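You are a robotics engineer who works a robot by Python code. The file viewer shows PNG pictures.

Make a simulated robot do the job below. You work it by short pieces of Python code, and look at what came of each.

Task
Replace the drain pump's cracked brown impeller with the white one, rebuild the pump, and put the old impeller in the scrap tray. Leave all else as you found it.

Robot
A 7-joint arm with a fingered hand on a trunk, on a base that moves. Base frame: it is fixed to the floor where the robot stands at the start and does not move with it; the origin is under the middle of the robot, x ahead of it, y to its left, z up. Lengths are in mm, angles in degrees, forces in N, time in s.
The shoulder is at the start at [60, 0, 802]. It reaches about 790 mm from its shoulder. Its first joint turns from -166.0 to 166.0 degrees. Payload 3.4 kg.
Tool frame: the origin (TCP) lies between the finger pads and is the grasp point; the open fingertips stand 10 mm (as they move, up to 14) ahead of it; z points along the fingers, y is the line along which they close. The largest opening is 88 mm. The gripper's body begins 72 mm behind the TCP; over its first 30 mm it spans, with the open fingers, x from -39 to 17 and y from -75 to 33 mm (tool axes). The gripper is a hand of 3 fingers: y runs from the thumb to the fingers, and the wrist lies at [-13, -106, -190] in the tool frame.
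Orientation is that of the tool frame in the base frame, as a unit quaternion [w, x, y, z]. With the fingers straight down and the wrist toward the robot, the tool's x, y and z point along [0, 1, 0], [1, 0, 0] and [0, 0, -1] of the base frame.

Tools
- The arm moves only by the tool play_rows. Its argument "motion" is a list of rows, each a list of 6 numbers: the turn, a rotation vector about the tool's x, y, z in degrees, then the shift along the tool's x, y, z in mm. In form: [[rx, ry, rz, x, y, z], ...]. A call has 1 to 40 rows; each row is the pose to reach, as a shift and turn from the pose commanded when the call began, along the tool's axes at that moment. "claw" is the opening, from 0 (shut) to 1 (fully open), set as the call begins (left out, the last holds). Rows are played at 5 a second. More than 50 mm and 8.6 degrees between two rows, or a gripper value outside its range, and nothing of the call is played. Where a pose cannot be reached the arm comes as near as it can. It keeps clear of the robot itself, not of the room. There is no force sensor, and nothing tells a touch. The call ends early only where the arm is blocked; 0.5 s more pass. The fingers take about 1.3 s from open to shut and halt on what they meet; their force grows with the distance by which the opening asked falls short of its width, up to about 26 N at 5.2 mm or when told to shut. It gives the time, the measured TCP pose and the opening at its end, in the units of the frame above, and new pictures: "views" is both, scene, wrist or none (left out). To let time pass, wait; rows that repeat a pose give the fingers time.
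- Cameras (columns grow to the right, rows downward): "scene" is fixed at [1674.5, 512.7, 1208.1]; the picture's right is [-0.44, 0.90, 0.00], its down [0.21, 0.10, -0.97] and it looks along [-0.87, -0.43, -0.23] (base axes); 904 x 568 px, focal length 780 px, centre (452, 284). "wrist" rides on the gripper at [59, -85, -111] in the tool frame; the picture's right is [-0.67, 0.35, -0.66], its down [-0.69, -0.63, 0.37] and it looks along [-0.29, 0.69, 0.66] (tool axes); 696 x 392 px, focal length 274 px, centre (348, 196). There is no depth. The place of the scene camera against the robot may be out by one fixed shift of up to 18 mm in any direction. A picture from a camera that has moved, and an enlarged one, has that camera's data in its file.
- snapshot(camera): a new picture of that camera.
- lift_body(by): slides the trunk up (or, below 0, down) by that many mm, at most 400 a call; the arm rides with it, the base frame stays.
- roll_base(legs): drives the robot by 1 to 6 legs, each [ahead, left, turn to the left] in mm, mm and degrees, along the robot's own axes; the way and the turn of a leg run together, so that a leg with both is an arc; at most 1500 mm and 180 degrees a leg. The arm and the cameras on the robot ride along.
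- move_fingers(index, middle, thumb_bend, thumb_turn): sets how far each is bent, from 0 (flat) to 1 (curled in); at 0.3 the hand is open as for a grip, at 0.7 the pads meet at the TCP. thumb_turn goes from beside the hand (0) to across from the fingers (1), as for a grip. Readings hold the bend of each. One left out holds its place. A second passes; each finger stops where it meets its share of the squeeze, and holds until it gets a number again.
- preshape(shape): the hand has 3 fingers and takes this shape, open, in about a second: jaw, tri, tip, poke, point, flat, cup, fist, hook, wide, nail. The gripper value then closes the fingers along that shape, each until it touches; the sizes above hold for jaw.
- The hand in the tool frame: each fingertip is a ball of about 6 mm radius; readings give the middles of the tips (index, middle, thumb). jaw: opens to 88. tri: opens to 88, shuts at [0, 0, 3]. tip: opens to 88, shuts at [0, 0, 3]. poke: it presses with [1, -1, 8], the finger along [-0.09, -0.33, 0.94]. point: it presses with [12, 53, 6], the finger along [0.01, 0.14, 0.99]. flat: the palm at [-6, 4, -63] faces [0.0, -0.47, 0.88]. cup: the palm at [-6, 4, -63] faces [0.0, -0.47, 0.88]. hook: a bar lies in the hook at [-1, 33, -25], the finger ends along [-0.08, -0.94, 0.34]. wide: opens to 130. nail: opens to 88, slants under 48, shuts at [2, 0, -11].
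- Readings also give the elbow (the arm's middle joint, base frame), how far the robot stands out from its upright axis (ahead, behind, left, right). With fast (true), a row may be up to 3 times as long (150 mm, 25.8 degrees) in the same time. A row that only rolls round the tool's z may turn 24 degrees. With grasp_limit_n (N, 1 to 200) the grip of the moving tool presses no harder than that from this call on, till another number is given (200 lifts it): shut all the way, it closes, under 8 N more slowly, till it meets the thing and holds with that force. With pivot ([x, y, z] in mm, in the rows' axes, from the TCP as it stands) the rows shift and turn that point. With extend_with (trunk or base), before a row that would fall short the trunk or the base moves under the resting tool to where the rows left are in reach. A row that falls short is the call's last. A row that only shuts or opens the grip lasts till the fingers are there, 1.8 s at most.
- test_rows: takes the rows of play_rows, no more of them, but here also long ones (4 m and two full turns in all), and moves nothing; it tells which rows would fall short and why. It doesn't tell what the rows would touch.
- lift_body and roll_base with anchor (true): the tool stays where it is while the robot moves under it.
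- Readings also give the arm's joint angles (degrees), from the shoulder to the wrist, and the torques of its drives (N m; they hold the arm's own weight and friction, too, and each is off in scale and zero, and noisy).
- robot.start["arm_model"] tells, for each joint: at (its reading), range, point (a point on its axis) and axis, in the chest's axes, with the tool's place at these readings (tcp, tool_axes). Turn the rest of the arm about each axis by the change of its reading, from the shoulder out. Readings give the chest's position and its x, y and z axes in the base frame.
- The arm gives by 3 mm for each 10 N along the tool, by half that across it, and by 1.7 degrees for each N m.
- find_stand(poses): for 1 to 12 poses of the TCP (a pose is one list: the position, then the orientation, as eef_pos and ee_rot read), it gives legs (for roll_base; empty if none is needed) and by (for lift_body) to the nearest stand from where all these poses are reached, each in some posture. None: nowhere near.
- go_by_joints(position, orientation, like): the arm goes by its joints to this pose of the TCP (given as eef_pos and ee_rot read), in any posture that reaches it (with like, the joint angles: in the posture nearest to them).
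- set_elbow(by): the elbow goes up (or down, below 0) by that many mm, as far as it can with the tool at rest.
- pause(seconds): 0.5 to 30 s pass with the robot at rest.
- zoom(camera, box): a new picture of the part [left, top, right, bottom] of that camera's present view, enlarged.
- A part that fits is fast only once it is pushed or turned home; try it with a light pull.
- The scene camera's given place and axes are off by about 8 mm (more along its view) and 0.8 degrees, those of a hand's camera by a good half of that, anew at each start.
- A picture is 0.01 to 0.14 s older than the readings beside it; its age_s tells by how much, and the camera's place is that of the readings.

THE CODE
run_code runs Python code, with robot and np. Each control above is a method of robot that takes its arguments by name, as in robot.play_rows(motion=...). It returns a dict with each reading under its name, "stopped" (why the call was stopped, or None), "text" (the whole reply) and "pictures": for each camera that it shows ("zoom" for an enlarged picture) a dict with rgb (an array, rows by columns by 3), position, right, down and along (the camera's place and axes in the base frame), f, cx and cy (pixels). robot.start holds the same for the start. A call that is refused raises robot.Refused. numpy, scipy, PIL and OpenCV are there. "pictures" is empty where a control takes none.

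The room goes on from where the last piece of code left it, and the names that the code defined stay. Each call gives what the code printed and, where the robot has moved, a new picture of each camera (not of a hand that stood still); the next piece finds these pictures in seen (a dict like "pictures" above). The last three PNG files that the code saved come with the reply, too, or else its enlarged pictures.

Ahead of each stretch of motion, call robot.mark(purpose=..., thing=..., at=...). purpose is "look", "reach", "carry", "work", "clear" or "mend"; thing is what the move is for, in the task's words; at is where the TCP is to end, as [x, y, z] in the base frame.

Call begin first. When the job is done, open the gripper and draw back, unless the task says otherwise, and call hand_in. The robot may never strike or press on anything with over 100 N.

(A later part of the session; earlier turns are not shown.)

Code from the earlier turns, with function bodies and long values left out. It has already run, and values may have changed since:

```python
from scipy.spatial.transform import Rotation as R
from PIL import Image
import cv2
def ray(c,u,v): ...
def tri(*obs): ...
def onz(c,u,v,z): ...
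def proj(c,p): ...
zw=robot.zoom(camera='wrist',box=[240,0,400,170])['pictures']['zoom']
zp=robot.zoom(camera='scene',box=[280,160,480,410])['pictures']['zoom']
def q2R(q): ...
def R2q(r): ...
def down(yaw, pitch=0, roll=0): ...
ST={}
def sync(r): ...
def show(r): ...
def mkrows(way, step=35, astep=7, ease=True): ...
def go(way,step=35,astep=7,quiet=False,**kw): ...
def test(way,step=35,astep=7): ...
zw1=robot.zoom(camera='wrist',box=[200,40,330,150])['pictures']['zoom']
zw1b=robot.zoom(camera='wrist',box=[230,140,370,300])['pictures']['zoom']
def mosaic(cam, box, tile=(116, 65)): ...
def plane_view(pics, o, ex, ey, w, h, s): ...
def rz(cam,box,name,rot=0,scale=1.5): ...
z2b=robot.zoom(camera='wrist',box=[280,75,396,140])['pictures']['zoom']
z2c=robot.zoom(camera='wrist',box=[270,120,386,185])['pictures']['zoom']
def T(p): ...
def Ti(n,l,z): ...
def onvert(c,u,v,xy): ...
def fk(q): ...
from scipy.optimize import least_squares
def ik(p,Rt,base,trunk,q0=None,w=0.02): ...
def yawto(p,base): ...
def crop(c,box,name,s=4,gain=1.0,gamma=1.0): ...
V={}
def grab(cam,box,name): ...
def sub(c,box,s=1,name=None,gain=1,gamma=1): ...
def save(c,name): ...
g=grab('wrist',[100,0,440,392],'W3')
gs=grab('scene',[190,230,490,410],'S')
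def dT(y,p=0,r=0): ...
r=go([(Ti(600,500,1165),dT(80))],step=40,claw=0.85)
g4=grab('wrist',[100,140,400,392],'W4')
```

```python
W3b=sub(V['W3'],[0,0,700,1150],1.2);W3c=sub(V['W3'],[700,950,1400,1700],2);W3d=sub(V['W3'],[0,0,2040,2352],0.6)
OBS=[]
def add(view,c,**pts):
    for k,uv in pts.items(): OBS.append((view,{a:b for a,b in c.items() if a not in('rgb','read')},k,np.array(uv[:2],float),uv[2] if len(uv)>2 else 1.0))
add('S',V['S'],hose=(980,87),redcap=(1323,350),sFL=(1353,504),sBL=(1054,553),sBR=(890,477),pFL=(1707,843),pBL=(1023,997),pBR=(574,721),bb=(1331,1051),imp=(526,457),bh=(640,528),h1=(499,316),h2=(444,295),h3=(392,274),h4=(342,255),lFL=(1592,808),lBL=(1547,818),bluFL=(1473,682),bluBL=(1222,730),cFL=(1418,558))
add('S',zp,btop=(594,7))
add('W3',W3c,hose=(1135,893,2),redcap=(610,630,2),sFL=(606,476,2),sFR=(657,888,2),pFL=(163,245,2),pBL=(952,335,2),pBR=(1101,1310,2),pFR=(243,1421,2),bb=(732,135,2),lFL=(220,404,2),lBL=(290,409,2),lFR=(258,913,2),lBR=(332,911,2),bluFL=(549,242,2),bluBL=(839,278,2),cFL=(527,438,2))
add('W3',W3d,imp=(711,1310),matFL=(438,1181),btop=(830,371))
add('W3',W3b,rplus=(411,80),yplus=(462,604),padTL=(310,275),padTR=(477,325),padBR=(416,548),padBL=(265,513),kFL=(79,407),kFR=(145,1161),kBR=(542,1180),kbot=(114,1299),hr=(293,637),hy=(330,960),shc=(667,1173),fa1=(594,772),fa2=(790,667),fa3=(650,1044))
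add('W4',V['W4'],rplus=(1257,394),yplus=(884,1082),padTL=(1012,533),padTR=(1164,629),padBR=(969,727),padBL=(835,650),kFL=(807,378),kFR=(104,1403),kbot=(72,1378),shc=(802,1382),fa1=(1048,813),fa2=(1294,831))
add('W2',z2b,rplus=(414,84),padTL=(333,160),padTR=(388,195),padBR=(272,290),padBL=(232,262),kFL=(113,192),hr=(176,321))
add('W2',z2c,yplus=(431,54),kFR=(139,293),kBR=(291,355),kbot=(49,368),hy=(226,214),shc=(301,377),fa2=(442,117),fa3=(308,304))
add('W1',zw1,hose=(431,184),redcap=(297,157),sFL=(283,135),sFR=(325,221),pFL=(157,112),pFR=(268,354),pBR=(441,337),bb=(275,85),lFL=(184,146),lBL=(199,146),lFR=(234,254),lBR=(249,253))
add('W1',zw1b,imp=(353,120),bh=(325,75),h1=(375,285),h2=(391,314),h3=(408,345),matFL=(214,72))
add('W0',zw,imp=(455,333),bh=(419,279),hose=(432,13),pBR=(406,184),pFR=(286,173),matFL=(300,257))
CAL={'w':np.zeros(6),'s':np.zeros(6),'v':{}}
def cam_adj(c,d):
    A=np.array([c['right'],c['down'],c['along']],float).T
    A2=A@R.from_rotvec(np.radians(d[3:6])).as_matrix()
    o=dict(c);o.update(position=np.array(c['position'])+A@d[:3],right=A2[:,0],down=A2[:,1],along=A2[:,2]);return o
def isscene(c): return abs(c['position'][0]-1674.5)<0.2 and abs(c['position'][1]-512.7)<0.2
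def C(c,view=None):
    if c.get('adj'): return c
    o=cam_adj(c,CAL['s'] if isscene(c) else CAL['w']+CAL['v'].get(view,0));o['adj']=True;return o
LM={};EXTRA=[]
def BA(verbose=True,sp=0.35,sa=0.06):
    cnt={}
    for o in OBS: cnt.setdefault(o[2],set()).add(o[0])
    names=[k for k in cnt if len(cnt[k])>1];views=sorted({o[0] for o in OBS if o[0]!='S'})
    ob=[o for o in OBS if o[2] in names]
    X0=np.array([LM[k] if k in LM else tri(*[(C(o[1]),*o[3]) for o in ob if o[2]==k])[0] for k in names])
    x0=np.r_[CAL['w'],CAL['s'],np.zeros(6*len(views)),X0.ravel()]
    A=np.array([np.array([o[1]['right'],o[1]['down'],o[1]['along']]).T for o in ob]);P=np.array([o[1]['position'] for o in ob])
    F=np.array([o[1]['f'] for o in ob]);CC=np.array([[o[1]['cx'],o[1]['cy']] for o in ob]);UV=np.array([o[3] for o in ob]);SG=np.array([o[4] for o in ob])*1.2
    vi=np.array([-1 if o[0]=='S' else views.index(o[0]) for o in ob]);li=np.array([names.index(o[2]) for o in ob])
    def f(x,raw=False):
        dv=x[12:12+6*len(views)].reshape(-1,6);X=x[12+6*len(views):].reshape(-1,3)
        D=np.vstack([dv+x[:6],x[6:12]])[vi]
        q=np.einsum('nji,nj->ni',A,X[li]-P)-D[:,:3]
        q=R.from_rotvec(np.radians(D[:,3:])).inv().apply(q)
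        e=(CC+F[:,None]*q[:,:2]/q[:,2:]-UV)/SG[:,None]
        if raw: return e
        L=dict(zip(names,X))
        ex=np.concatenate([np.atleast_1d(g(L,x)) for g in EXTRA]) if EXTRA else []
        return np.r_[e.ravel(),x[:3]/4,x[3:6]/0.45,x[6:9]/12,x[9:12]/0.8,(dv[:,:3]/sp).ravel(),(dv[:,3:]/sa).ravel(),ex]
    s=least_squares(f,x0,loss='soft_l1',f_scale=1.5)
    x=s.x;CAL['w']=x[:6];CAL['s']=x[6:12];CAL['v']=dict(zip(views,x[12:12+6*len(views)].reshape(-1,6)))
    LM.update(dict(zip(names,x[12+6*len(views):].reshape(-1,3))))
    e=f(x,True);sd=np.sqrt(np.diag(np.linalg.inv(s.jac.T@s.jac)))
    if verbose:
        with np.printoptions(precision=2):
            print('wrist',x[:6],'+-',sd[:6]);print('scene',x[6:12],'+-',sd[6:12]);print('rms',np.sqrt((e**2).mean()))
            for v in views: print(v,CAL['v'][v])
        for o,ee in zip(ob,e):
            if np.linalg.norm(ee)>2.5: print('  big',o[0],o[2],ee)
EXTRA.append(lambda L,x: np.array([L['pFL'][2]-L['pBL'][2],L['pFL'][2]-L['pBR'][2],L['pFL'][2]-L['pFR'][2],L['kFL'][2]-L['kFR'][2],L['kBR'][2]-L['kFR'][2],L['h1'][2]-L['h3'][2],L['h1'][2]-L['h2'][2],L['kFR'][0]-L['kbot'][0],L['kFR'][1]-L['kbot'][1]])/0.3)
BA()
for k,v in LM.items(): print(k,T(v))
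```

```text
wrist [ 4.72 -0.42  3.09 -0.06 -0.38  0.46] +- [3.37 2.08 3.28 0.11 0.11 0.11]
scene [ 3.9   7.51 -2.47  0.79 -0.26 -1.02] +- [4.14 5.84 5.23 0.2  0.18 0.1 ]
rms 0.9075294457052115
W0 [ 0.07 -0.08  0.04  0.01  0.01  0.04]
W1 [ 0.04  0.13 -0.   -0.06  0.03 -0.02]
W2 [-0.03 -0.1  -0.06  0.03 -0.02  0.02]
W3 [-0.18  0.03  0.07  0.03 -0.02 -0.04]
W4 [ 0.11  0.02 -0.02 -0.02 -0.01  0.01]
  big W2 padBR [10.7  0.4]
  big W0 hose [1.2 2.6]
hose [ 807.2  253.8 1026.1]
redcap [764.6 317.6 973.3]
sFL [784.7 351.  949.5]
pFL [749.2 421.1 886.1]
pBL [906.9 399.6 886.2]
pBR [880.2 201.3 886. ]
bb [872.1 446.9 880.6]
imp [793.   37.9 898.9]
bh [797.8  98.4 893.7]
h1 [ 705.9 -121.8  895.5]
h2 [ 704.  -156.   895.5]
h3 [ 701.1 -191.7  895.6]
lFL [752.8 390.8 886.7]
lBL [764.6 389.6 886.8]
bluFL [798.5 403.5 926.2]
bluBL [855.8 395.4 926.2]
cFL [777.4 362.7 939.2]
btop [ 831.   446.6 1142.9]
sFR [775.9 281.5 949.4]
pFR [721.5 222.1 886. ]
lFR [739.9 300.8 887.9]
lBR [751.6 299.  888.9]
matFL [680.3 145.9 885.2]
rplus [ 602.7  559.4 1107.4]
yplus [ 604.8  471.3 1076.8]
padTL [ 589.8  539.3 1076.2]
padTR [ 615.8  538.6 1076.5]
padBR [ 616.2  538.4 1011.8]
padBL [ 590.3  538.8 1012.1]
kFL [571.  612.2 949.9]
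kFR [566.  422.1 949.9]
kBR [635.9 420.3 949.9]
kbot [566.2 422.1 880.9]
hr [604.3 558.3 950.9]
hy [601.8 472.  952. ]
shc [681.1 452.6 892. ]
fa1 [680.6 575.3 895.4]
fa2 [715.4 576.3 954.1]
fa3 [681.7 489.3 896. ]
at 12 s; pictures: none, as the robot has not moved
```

```python
def tips(r): return np.array(r['eef_pos'])+q2R(r['ee_rot']).apply(np.array(r['fingertips']))
def drawballs(c,pts,rad,name,cols=((255,0,0),(0,255,0))):
    im=c['rgb'].copy()
    for cc,col in zip((c,C(c)),cols):
        for p in pts:
            d=p-cc['position'];d/=np.linalg.norm(d);a=np.cross(d,[0.3,0.1,1]);a/=np.linalg.norm(a);b=np.cross(d,a)
            pl=np.array([proj(cc,p+rad*(a*np.cos(t)+b*np.sin(t))) for t in np.linspace(0,2*np.pi,40)])
            cv2.polylines(im,[np.round((pl-.5)*16).astype(np.int32)],True,col,1,cv2.LINE_AA,4)
    Image.fromarray(im).save(name)
r=ST['last'];print(r['fingertips'])
drawballs(sub(V['W4'],[950,150,1750,1300],1.2,gain=1.3,gamma=.8),tips(r),6,'a.png')
zf=robot.zoom(camera='scene',box=[560,85,680,160])['pictures']['zoom']
drawballs(zf,tips(r),6,'b.png')
```

```text
[[4.7, 42.4, 3.4], [-9.3, 43.1, 2.6], [-0.1, -42.9, 2.7]]
at 12 s; pictures: a.png, b.png
```

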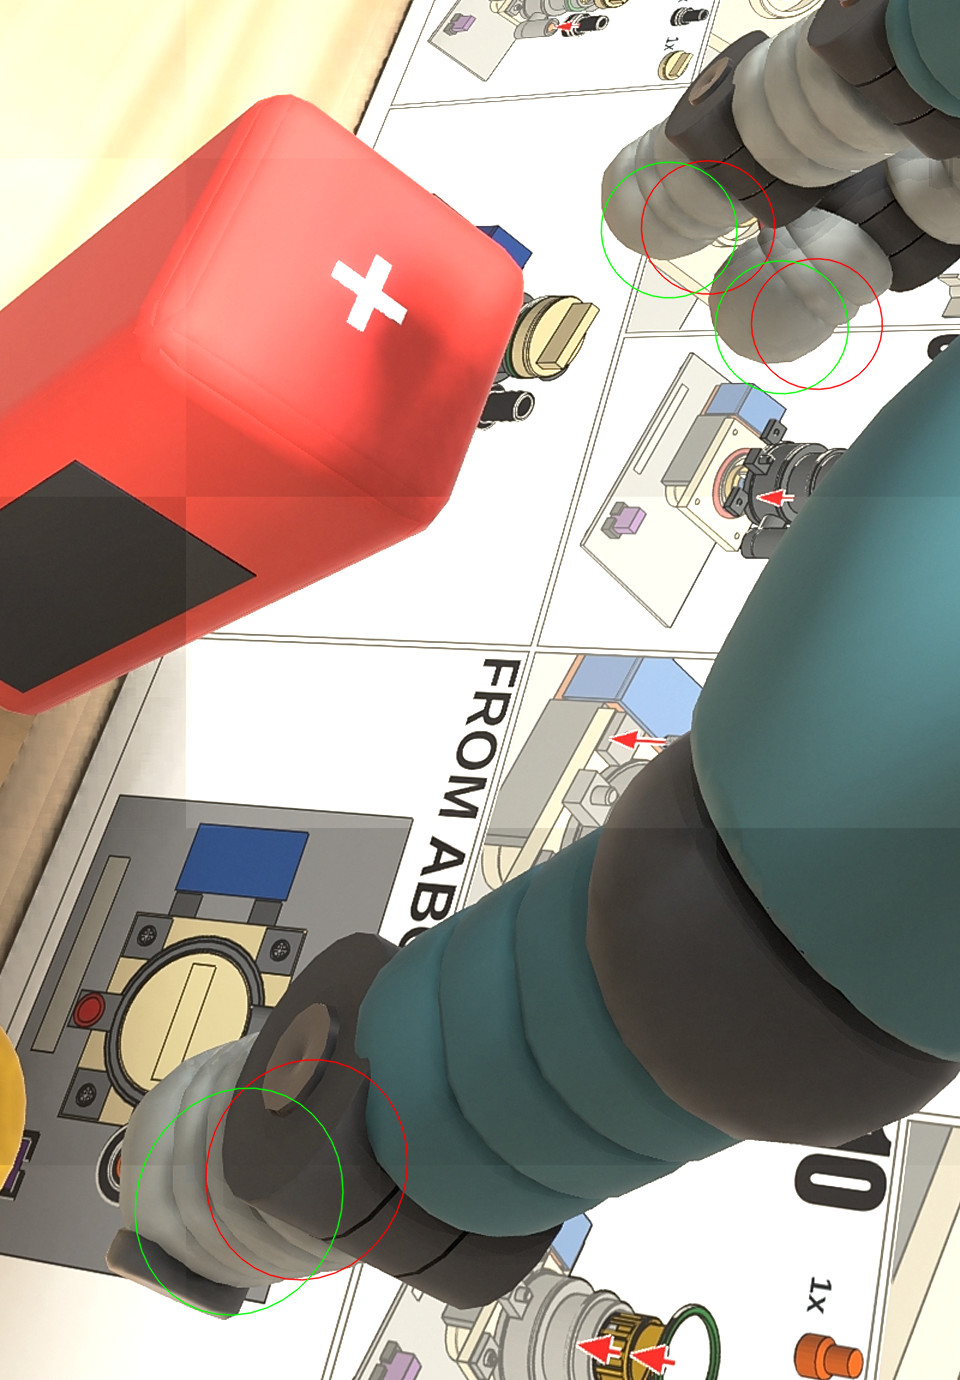

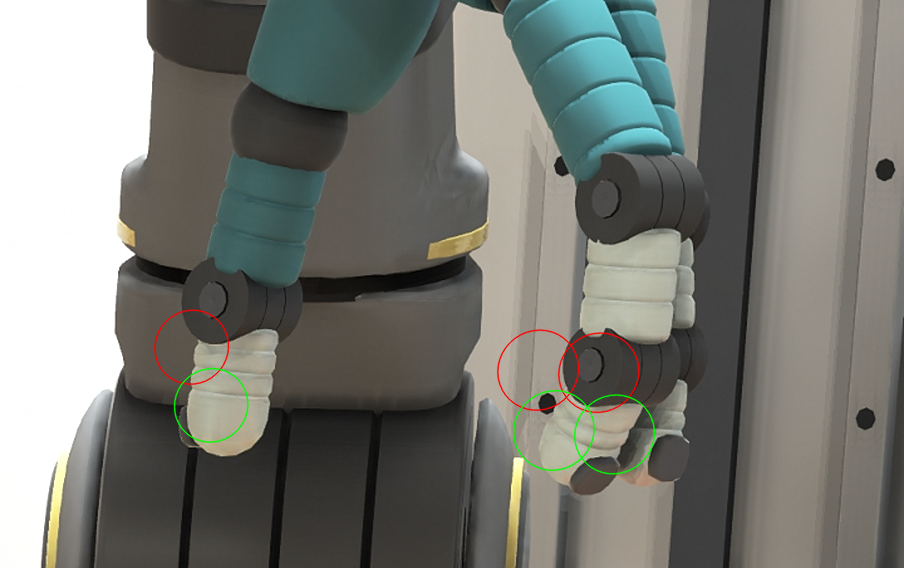

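```python
OBS[:]=[o for o in OBS if not(o[0]=='W2' and o[2]=='padBR')]
tp4=tips(ST['last'])
add('W4',sub(V['W4'],[950,150,1750,1300],1.2),tI4=(668,195,6),tM4=(778,297,6),tT4=(222,1180,10))
add('S',zf,tT4=(228,420,4),tM4=(577,455,4),tI4=(645,450,6))
EXTRA.append(lambda L,x: np.r_[L['tI4']-tp4[0],L['tM4']-tp4[1],L['tT4']-tp4[2]]/0.6)
BA()
for k,v in LM.items(): print(k,T(v))
```

```text
wrist [ 5.16  1.21  2.17 -0.12 -0.31  0.61] +- [0.74 0.71 1.15 0.1  0.1  0.09]
scene [-0.97  2.99  3.2   0.71 -0.09 -1.05] +- [2.76 3.65 3.17 0.2  0.15 0.1 ]
rms 0.5427782357287869
W0 [ 0.14 -0.2   0.01  0.06  0.03  0.05]
W1 [ 0.04  0.09  0.01 -0.04  0.03 -0.  ]
W2 [-0.14 -0.15 -0.1   0.04 -0.07  0.01]
W3 [-0.01  0.14  0.11 -0.01 -0.   -0.05]
W4 [ 0.    0.12 -0.   -0.04 -0.01  0.  ]
  big W0 hose [1.4 2.2]
hose [ 806.   250.6 1028.4]
redcap [763.7 314.3 975.9]
sFL [783.8 347.5 952.3]
pFL [748.6 417.5 889.1]
pBL [905.6 395.7 889.2]
pBR [878.5 198.3 888.9]
bb [871.  442.9 883.7]
imp [791.2  35.7 901.3]
bh [796.   95.7 896.1]
h1 [ 703.8 -123.5  897.5]
h2 [ 701.9 -157.6  897.6]
h3 [ 698.9 -193.1  897.6]
lFL [752.2 387.4 889.7]
lBL [763.9 386.1 889.8]
bluFL [797.6 399.8 929.1]
bluBL [854.8 391.6 929.1]
cFL [776.6 359.2 942. ]
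btop [ 829.8  442.1 1145.1]
sFR [775.  278.6 951.7]
pFR [720.5 219.5 889. ]
lFR [739.3 297.9 890.3]
lBR [750.9 296.1 891.4]
matFL [679.6 143.7 886.8]
rplus [ 603.8  557.3 1107.9]
yplus [ 605.7  469.4 1077.1]
padTL [ 590.8  537.4 1076.6]
padTR [ 616.8  536.6 1076.9]
padBR [ 617.1  536.2 1012.8]
padBL [ 591.4  537.1 1012.3]
kFL [572.3 610.7 949.9]
kFR [566.7 420.4 949.9]
kBR [636.7 418.4 949.9]
kbot [566.9 420.5 880.9]
hr [605.5 556.8 950.8]
hy [602.7 470.3 952. ]
shc [682.  450.6 891.9]
fa1 [681.9 573.5 895.5]
fa2 [716.7 574.3 954.2]
fa3 [682.9 487.6 895.6]
tI4 [ 603.2  542.1 1164.6]
tM4 [ 617.3  540.1 1164.9]
tT4 [ 592.9  456.2 1165.1]
at 12 s; pictures: none, as the robot has not moved
```

```python
sync(ST['last'])
GRASP_D=(Ti(603.5,557,1068),dT(88.2,3))
robot.mark(purpose='reach',thing='red screwdriver',at=[float(x) for x in GRASP_D[0]])
r=go([(Ti(602.5,540,1145),dT(86,2)),(Ti(603.5,556,1122),dT(88.2,3),30),(Ti(603.5,557,1080),dT(88.2,3),22),(GRASP_D[0],GRASP_D[1],12)],step=30)
print(T(r['eef_pos']))
```

```text
{'stopped': None, 'clock': 13.8, 'eef_pos': [758.5, 319.0, 1066.9], 'ee_rot': [0.007, 0.19, 0.981, 0.027], 'width': 74.9, 'bend': [0.36, 0.36, 0.36, 0.98], 'joint angles': [-32.7, 21.7, -1.1, 90.9, 44.0, 51.6, -80.0], 'joint torques': [-0.29, -10.56, 0.36, -5.5, 0.3, -0.11, 0.06], 'robot x, y, heading': [251.4, 139.5, -20.4], 'trunk travel left (down, up)': [-583.0, 7.0], 'elbow': [431.9, 144.2, 1336.5]}
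err [ 0.9  2.  -1.1] [ 0.1 -0.3 -0.1]
[ 603.7  559.2 1066.9]
at 14 s; pictures: scene, wrist
```

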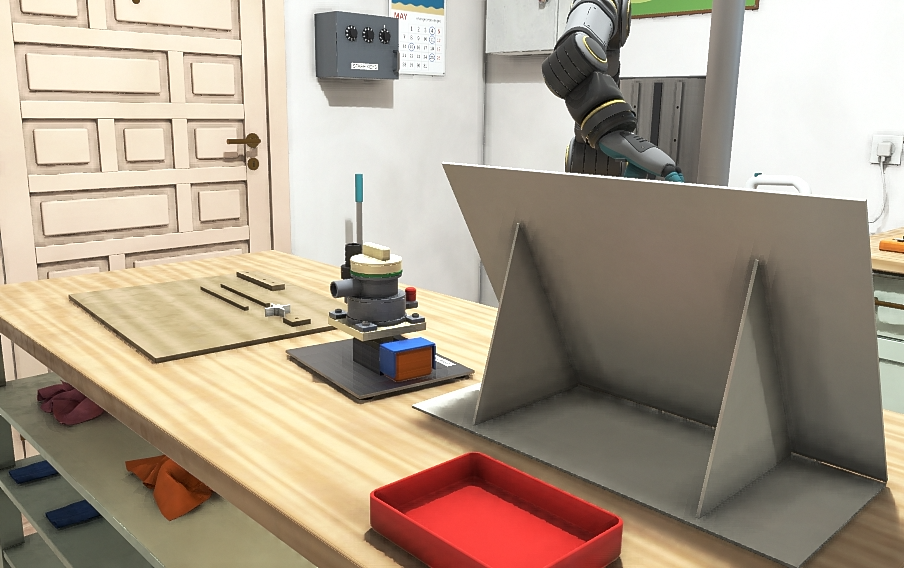

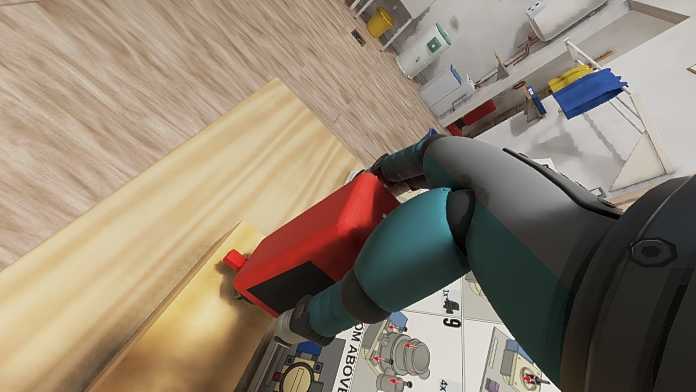

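```python
def mark_pts(c,pts,name,view=None,col=(0,255,0),r=5):
    im=c['rgb'].copy();cc=C(c,view)
    for p in pts:
        u,v=proj(cc,p)-.5
        if abs(u)<1e4 and abs(v)<1e4: cv2.circle(im,(int(round(u*16)),int(round(v*16))),r*16,col,1,cv2.LINE_AA,4)
    Image.fromarray(im).save(name)
g5=grab('wrist',[190,140,416,380],'W5')
mark_pts(g5,[LM[k] for k in ('padTL','padTR','padBL','padBR','kFL','hr','rplus')],'a.png')
r=robot.pause(seconds=0.5) if False else None
print(C(g5)['position'],g5['position'])
```

```text
[ 676.4  257.6 1173.3] [ 670.9  257.1 1171.6]
at 14 s; pictures: a.png
```

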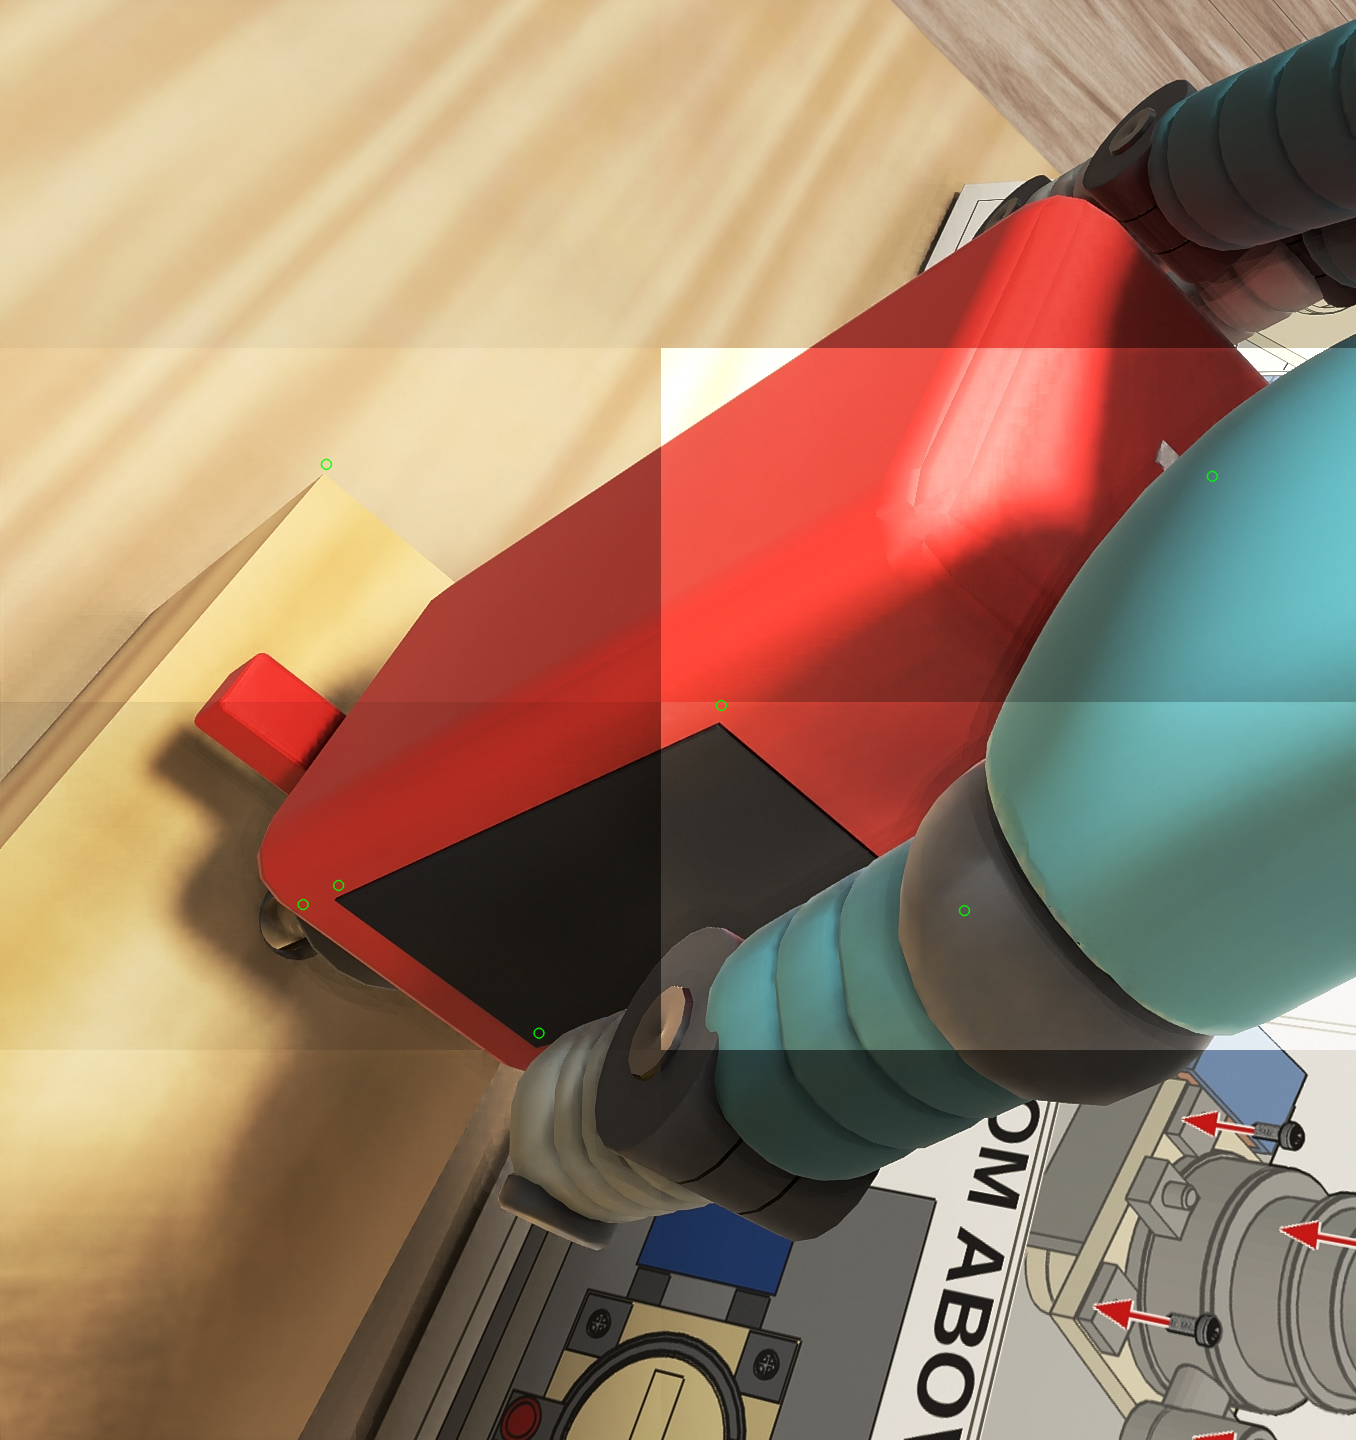

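```python
add('W5',g5,padTL=(719,723),padBL=(335,899),kFL=(324,474))
BA()
for k in ('rplus','padTL','padTR','padBL','hr','sFL','sFR','h1'): print(k,T(LM[k]))
```

```text
wrist [ 5.35  0.68  2.64 -0.16 -0.32  0.58] +- [0.63 0.69 1.1  0.09 0.09 0.08]
scene [-1.1   3.01  2.87  0.71 -0.09 -1.04] +- [2.7  3.65 3.15 0.2  0.15 0.1 ]
rms 0.5333827565603799
W0 [ 0.15 -0.21  0.    0.06  0.03  0.06]
W1 [ 0.05  0.07 -0.   -0.03  0.03  0.  ]
W2 [-0.13 -0.12 -0.08  0.03 -0.06  0.  ]
W3 [-0.07  0.18  0.07 -0.02 -0.   -0.06]
W4 [-0.02  0.53 -0.04 -0.09 -0.03 -0.  ]
W5 [ 0.06 -0.36  0.07  0.03  0.01  0.01]
  big W0 hose [1.5 2. ]
rplus [ 604.1  557.4 1107.6]
padTL [ 591.2  537.3 1076.5]
padTR [ 617.1  536.6 1076.7]
padBL [ 591.7  536.9 1012.2]
hr [605.8 556.6 950.8]
sFL [784.  347.5 952.2]
sFR [775.4 278.6 951.5]
h1 [ 704.2 -123.4  897.5]
at 14 s; pictures: none, as the robot has not moved
```

```python
sync(ST['last'])
r=go([(Ti(603.8,557.2,1067.5),dT(88.2,3))],claw=0.0)
print(T(r['eef_pos']),r['fingertips'])
g6=grab('wrist',[190,140,416,380],'W6')
mark_pts(g6,[LM[k] for k in ('padTL','padTR','padBL','padBR','kFL','hr','rplus')],'a.png')
```

```text
{'stopped': None, 'clock': 14.6, 'eef_pos': [758.0, 317.6, 1068.3], 'ee_rot': [0.003, 0.185, 0.982, 0.023], 'width': 58.2, 'bend': [0.44, 0.45, 0.43, 0.99], 'joint angles': [-32.6, 21.9, -1.2, 90.3, 43.4, 52.7, -79.9], 'joint torques': [-0.63, -9.69, 0.29, -5.98, 0.26, -0.05, 0.09], 'robot x, y, heading': [251.4, 139.5, -20.4], 'trunk travel left (down, up)': [-583.0, 7.0], 'elbow': [433.8, 146.4, 1335.7]}
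err [0.  0.5 0.8] [-0.3  0.3  0.5]
[ 603.7  557.7 1068.3] [[5.2, 35.0, 4.9], [-8.7, 34.0, 2.7], [-0.2, -36.5, 2.6]]
at 15 s; pictures: scene, wrist, a.png
```

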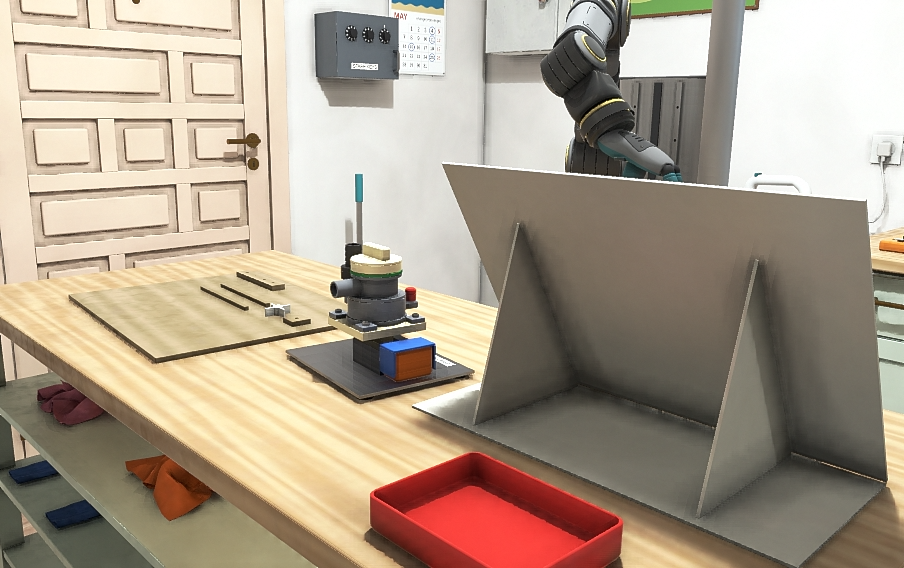

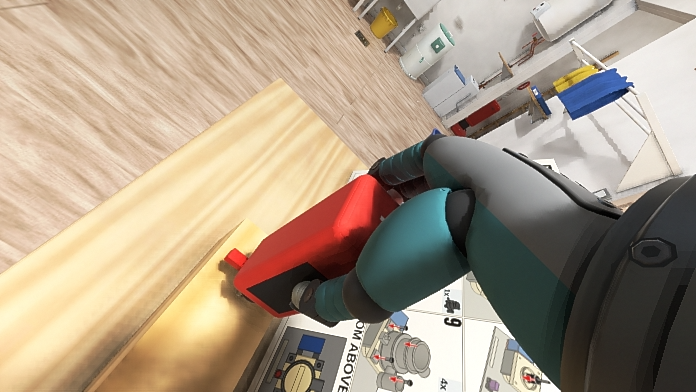

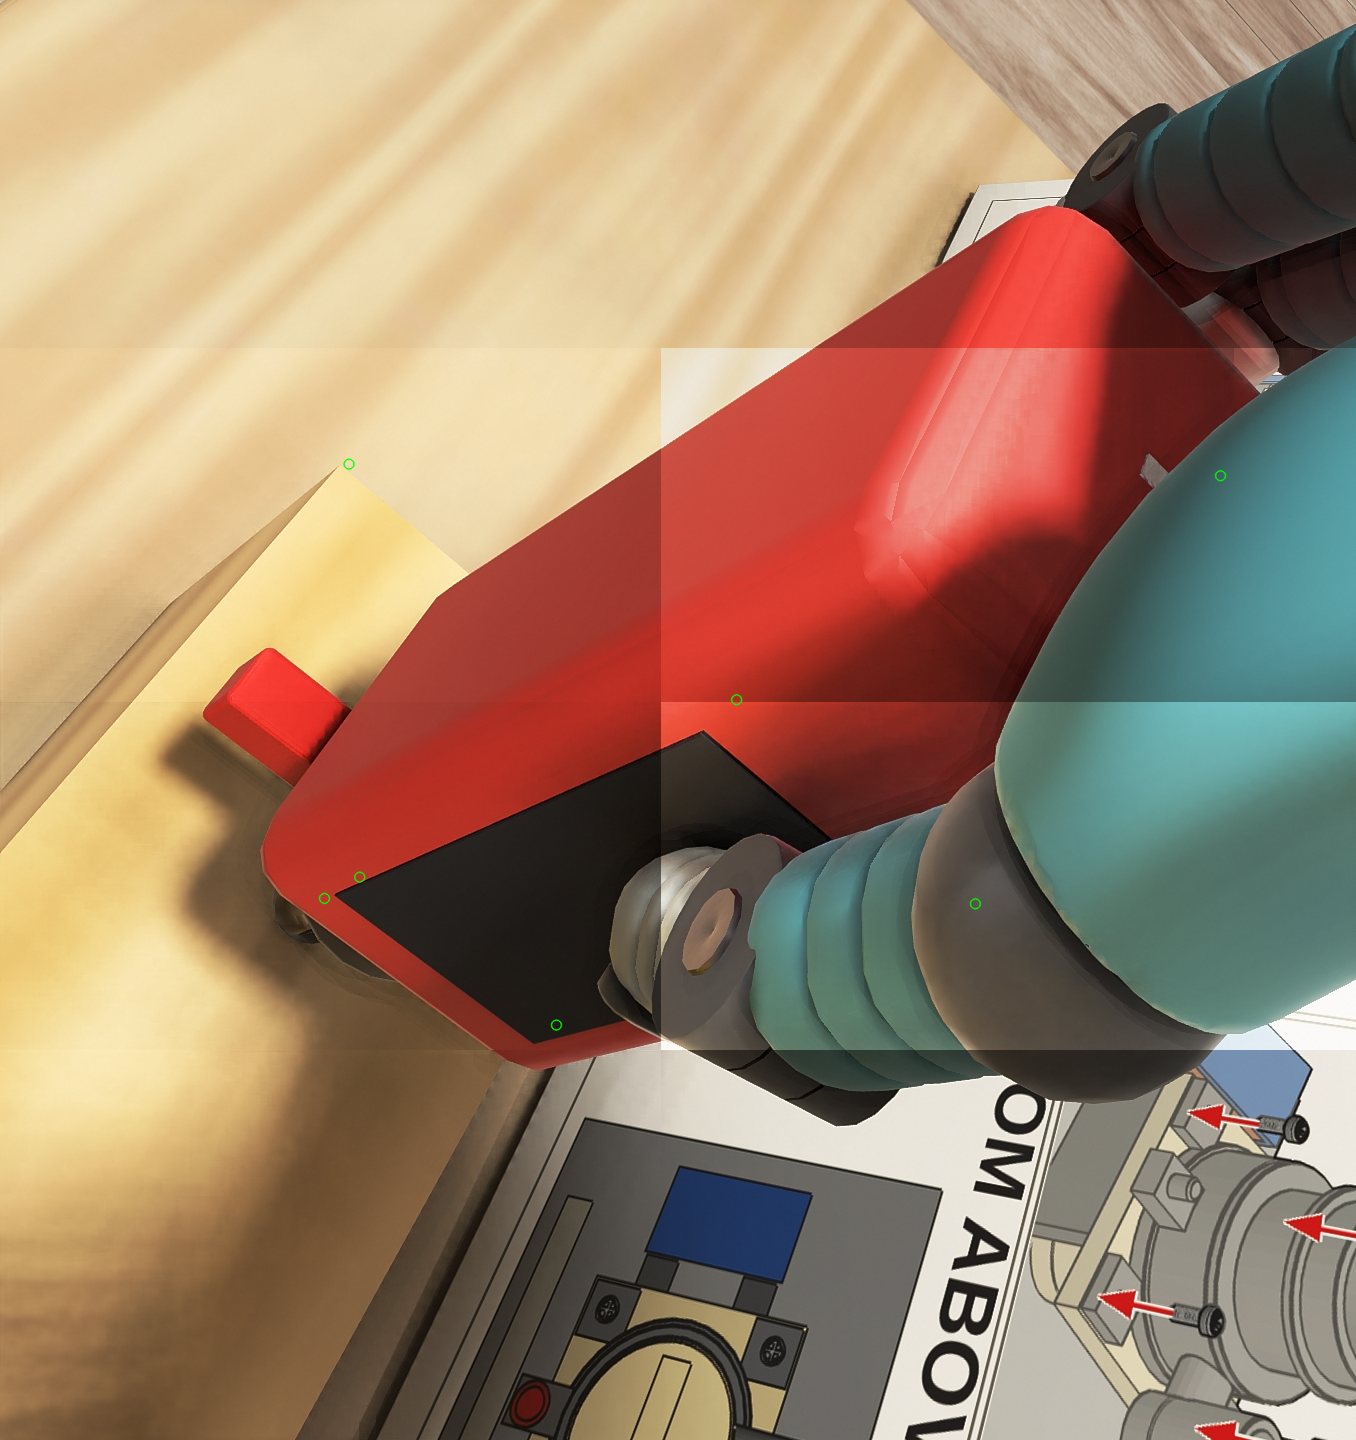

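```python
r=robot.snapshot(camera='wrist');print(r['text'],r.keys())
```

```text
taken dict_keys(['stopped', 'text', 'taken', 'pictures'])
at 15 s; pictures: none, as the robot has not moved
```

```python
robot.mark(purpose='carry',thing='red screwdriver',at=[float(x) for x in Ti(604,557,1160)])
r=go([(Ti(603.8,557.2,1080),dT(88.2,3),12),(Ti(604,557.2,1160),dT(88.2,3),22)])
print(T(r['eef_pos']),r['fingertips'])
g7=grab('wrist',[190,200,340,380],'W7');save(g7,'a.png')
```

```text
{'stopped': None, 'clock': 17.0, 'eef_pos': [758.7, 315.9, 1160.2], 'ee_rot': [0.003, 0.185, 0.982, 0.023], 'width': 30.0, 'bend': [0.55, 0.55, 0.55, 1.0], 'joint angles': [-36.0, 19.0, -5.9, 77.3, 38.9, 65.7, -68.8], 'joint torques': [0.14, -11.03, 0.3, -7.17, 0.79, -0.3, 0.04], 'robot x, y, heading': [251.4, 139.5, -20.4], 'trunk travel left (down, up)': [-583.0, 7.0], 'elbow': [422.6, 145.8, 1345.9]}
err [ 0.6 -1.1  0.2] [-0.3  0.3  0.5]
[ 604.9  556.3 1160.2] [[3.4, 22.3, 2.7], [-9.3, 22.4, 3.0], [0.3, -26.0, 3.5]]
at 17 s; pictures: scene, wrist, a.png
```

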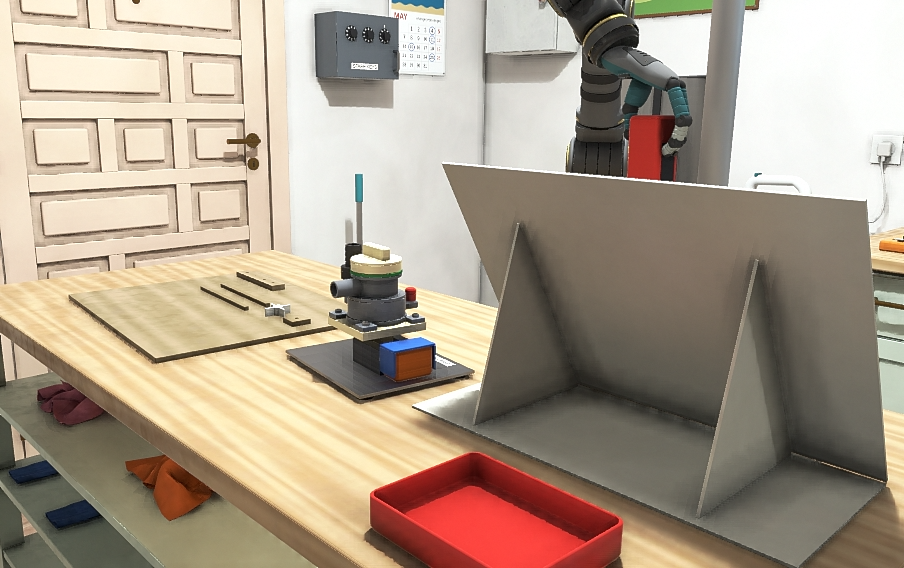

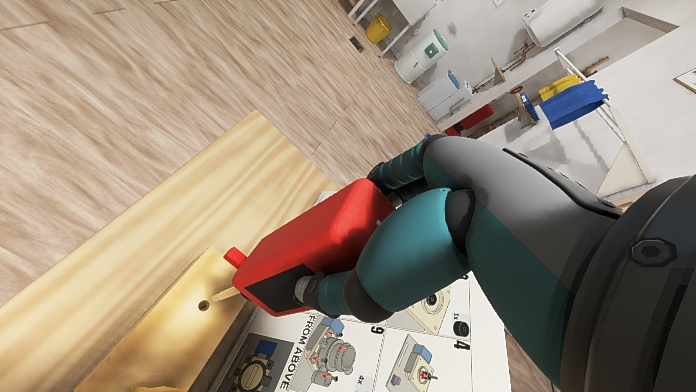

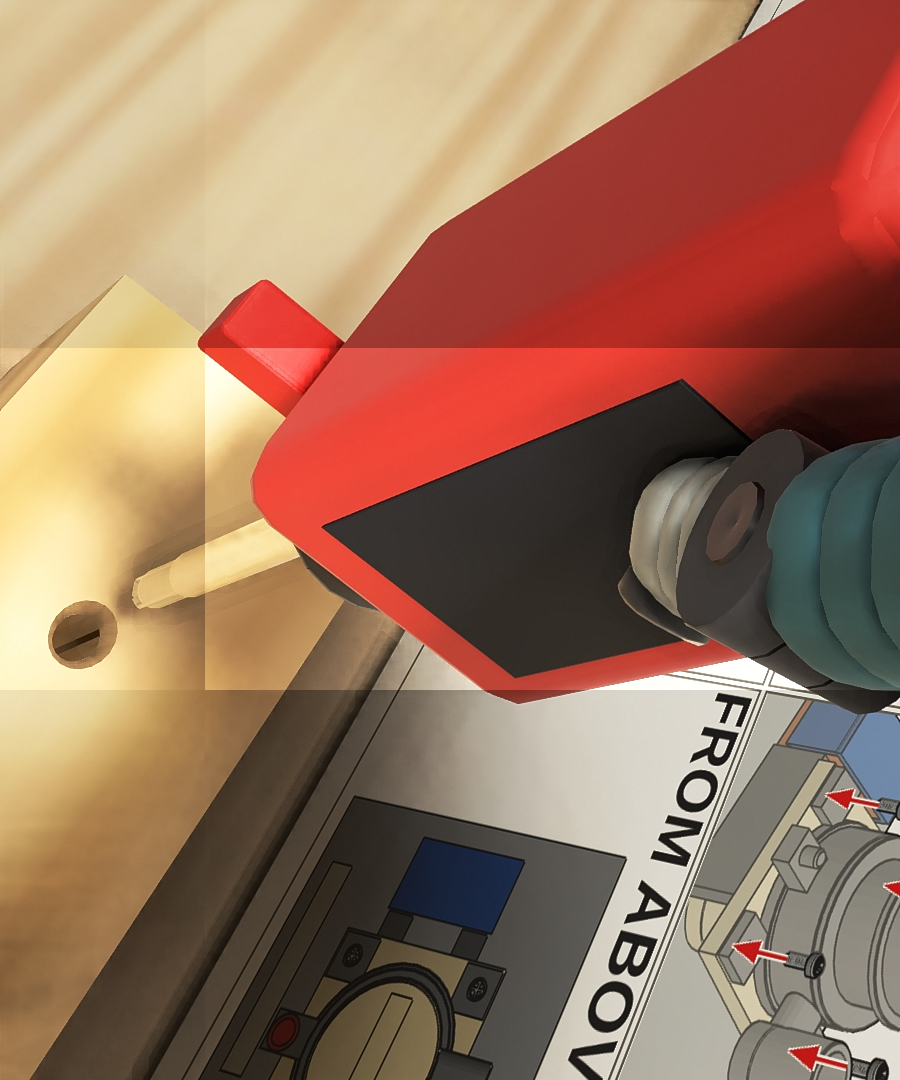

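```python
add('W7',g7,hr=(82,634),kFL=(125,275),fa1=(355,797),fa2=(627,857))
BA(False)
print(onvert(C(g7,'W7'),136,595,Ti(605.5,556,0)))
z7=robot.zoom(camera='scene',box=[590,60,740,190])['pictures']['zoom']
def totool(p,r=None):
    r=r or ST['last'];return q2R(r['ee_rot']).inv().apply(np.array(p)-r['eef_pos'])
print(totool(onvert(C(g7,'W7'),136,595,Ti(605.5,556,0))[0]))
```

```text
(array([757.9, 316.9, 980.6]), np.float64(1.9755617064242141))
[  0.6  -7.6 179.5]
at 17 s; pictures: 112_zoom.png
```

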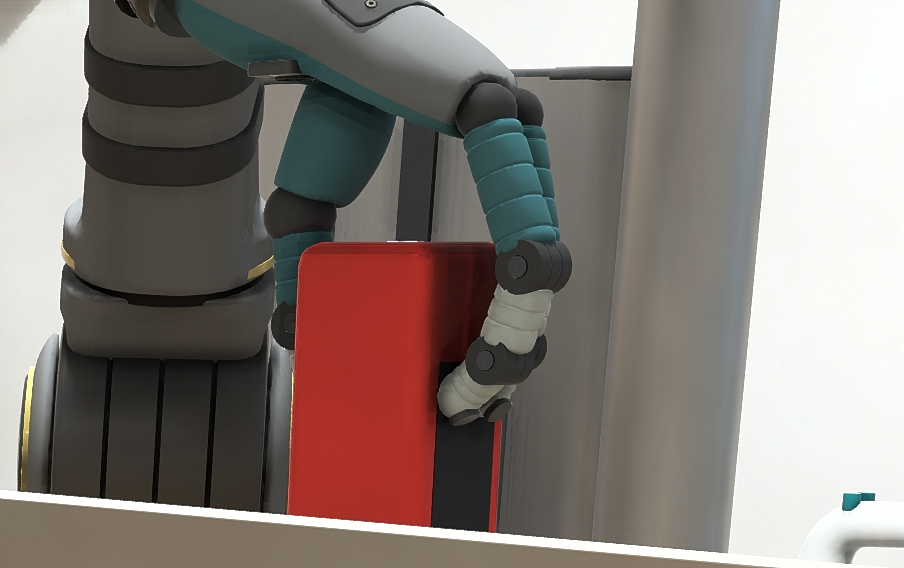

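```python
DR={'t':np.array([0.0,-8.5,179.5]),'a':np.array([0,-np.sin(np.radians(3)),np.cos(np.radians(3))])}
def Rdrv(yaw):
    a=DR['a']/np.linalg.norm(DR['a']);v=np.cross(a,[0,0,1.]);s=np.linalg.norm(v)
    al=R.from_rotvec(v/s*np.arcsin(s)) if s>1e-9 else R.identity()
    return dT(yaw)*al
def tp(n,l,z,yaw,step=None):
    Rr=Rdrv(yaw);w=(Ti(n,l,z)-Rr.apply(DR['t']),Rr)
    return w+(step,) if step else w
def tipnow(r=None):
    r=r or ST['last'];return T(np.array(r['eef_pos'])+q2R(r['ee_rot']).apply(DR['t']))
sync(ST['last'])
way=[tp(635,520,1005,74),tp(690,452,1015,50),tp(755,378,1008,24),tp(776,356,995,15,25),tp(781,351,980,15,15)]
test(way)
robot.mark(purpose='carry',thing='red screwdriver to the front left housing screw',at=[float(x) for x in way[-1][0]])
r=go(way,step=35);print(tipnow())
```

```text
15 every row is in reach
fingertips at the last pose, as now bent (base frame): [[874.0, 65.0, 1157.0], [873.0, 52.0, 1157.0], [826.0, 65.0, 1154.0]]
{'stopped': None, 'clock': 20.3, 'eef_pos': [851.1, 63.0, 1159.0], 'ee_rot': [0.019, 0.739, 0.673, 0.019], 'width': 29.4, 'bend': [0.55, 0.55, 0.55, 1.0], 'joint angles': [-31.5, 20.8, -25.5, 77.3, 16.8, 44.4, -12.0], 'joint torques': [0.23, -11.07, -0.53, -7.5, 0.25, -0.95, 0.04], 'robot x, y, heading': [251.4, 139.5, -20.4], 'trunk travel left (down, up)': [-583.0, 7.0], 'elbow': [431.0, 126.4, 1339.8]}
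err [-1.9  0.2 -0.7] [ 0.1 -0.1 -0.3]
[779.2 351.  979.3]
at 20 s; pictures: scene, wrist
```

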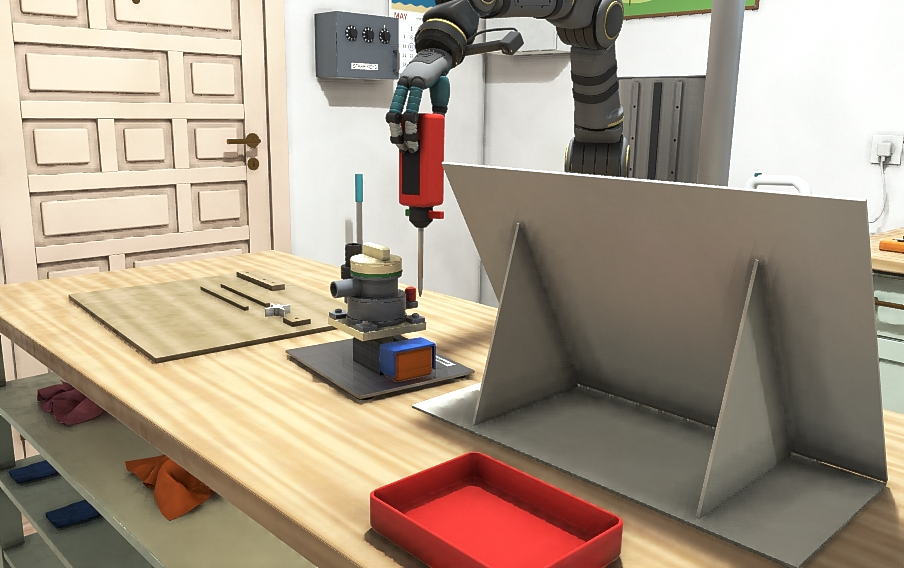

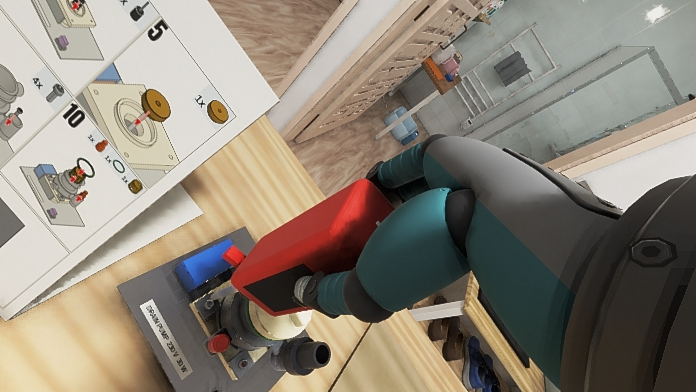

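```python
g8=grab('wrist',[110,190,340,392],'W8');save(g8,'a.png')
s8=grab('scene',[330,100,480,345],'S8');save(s8,'b.png')
z8=robot.zoom(camera='wrist',box=[0,0,348,196])['pictures']['zoom']
```

```text
at 20 s; pictures: a.png, b.png
```

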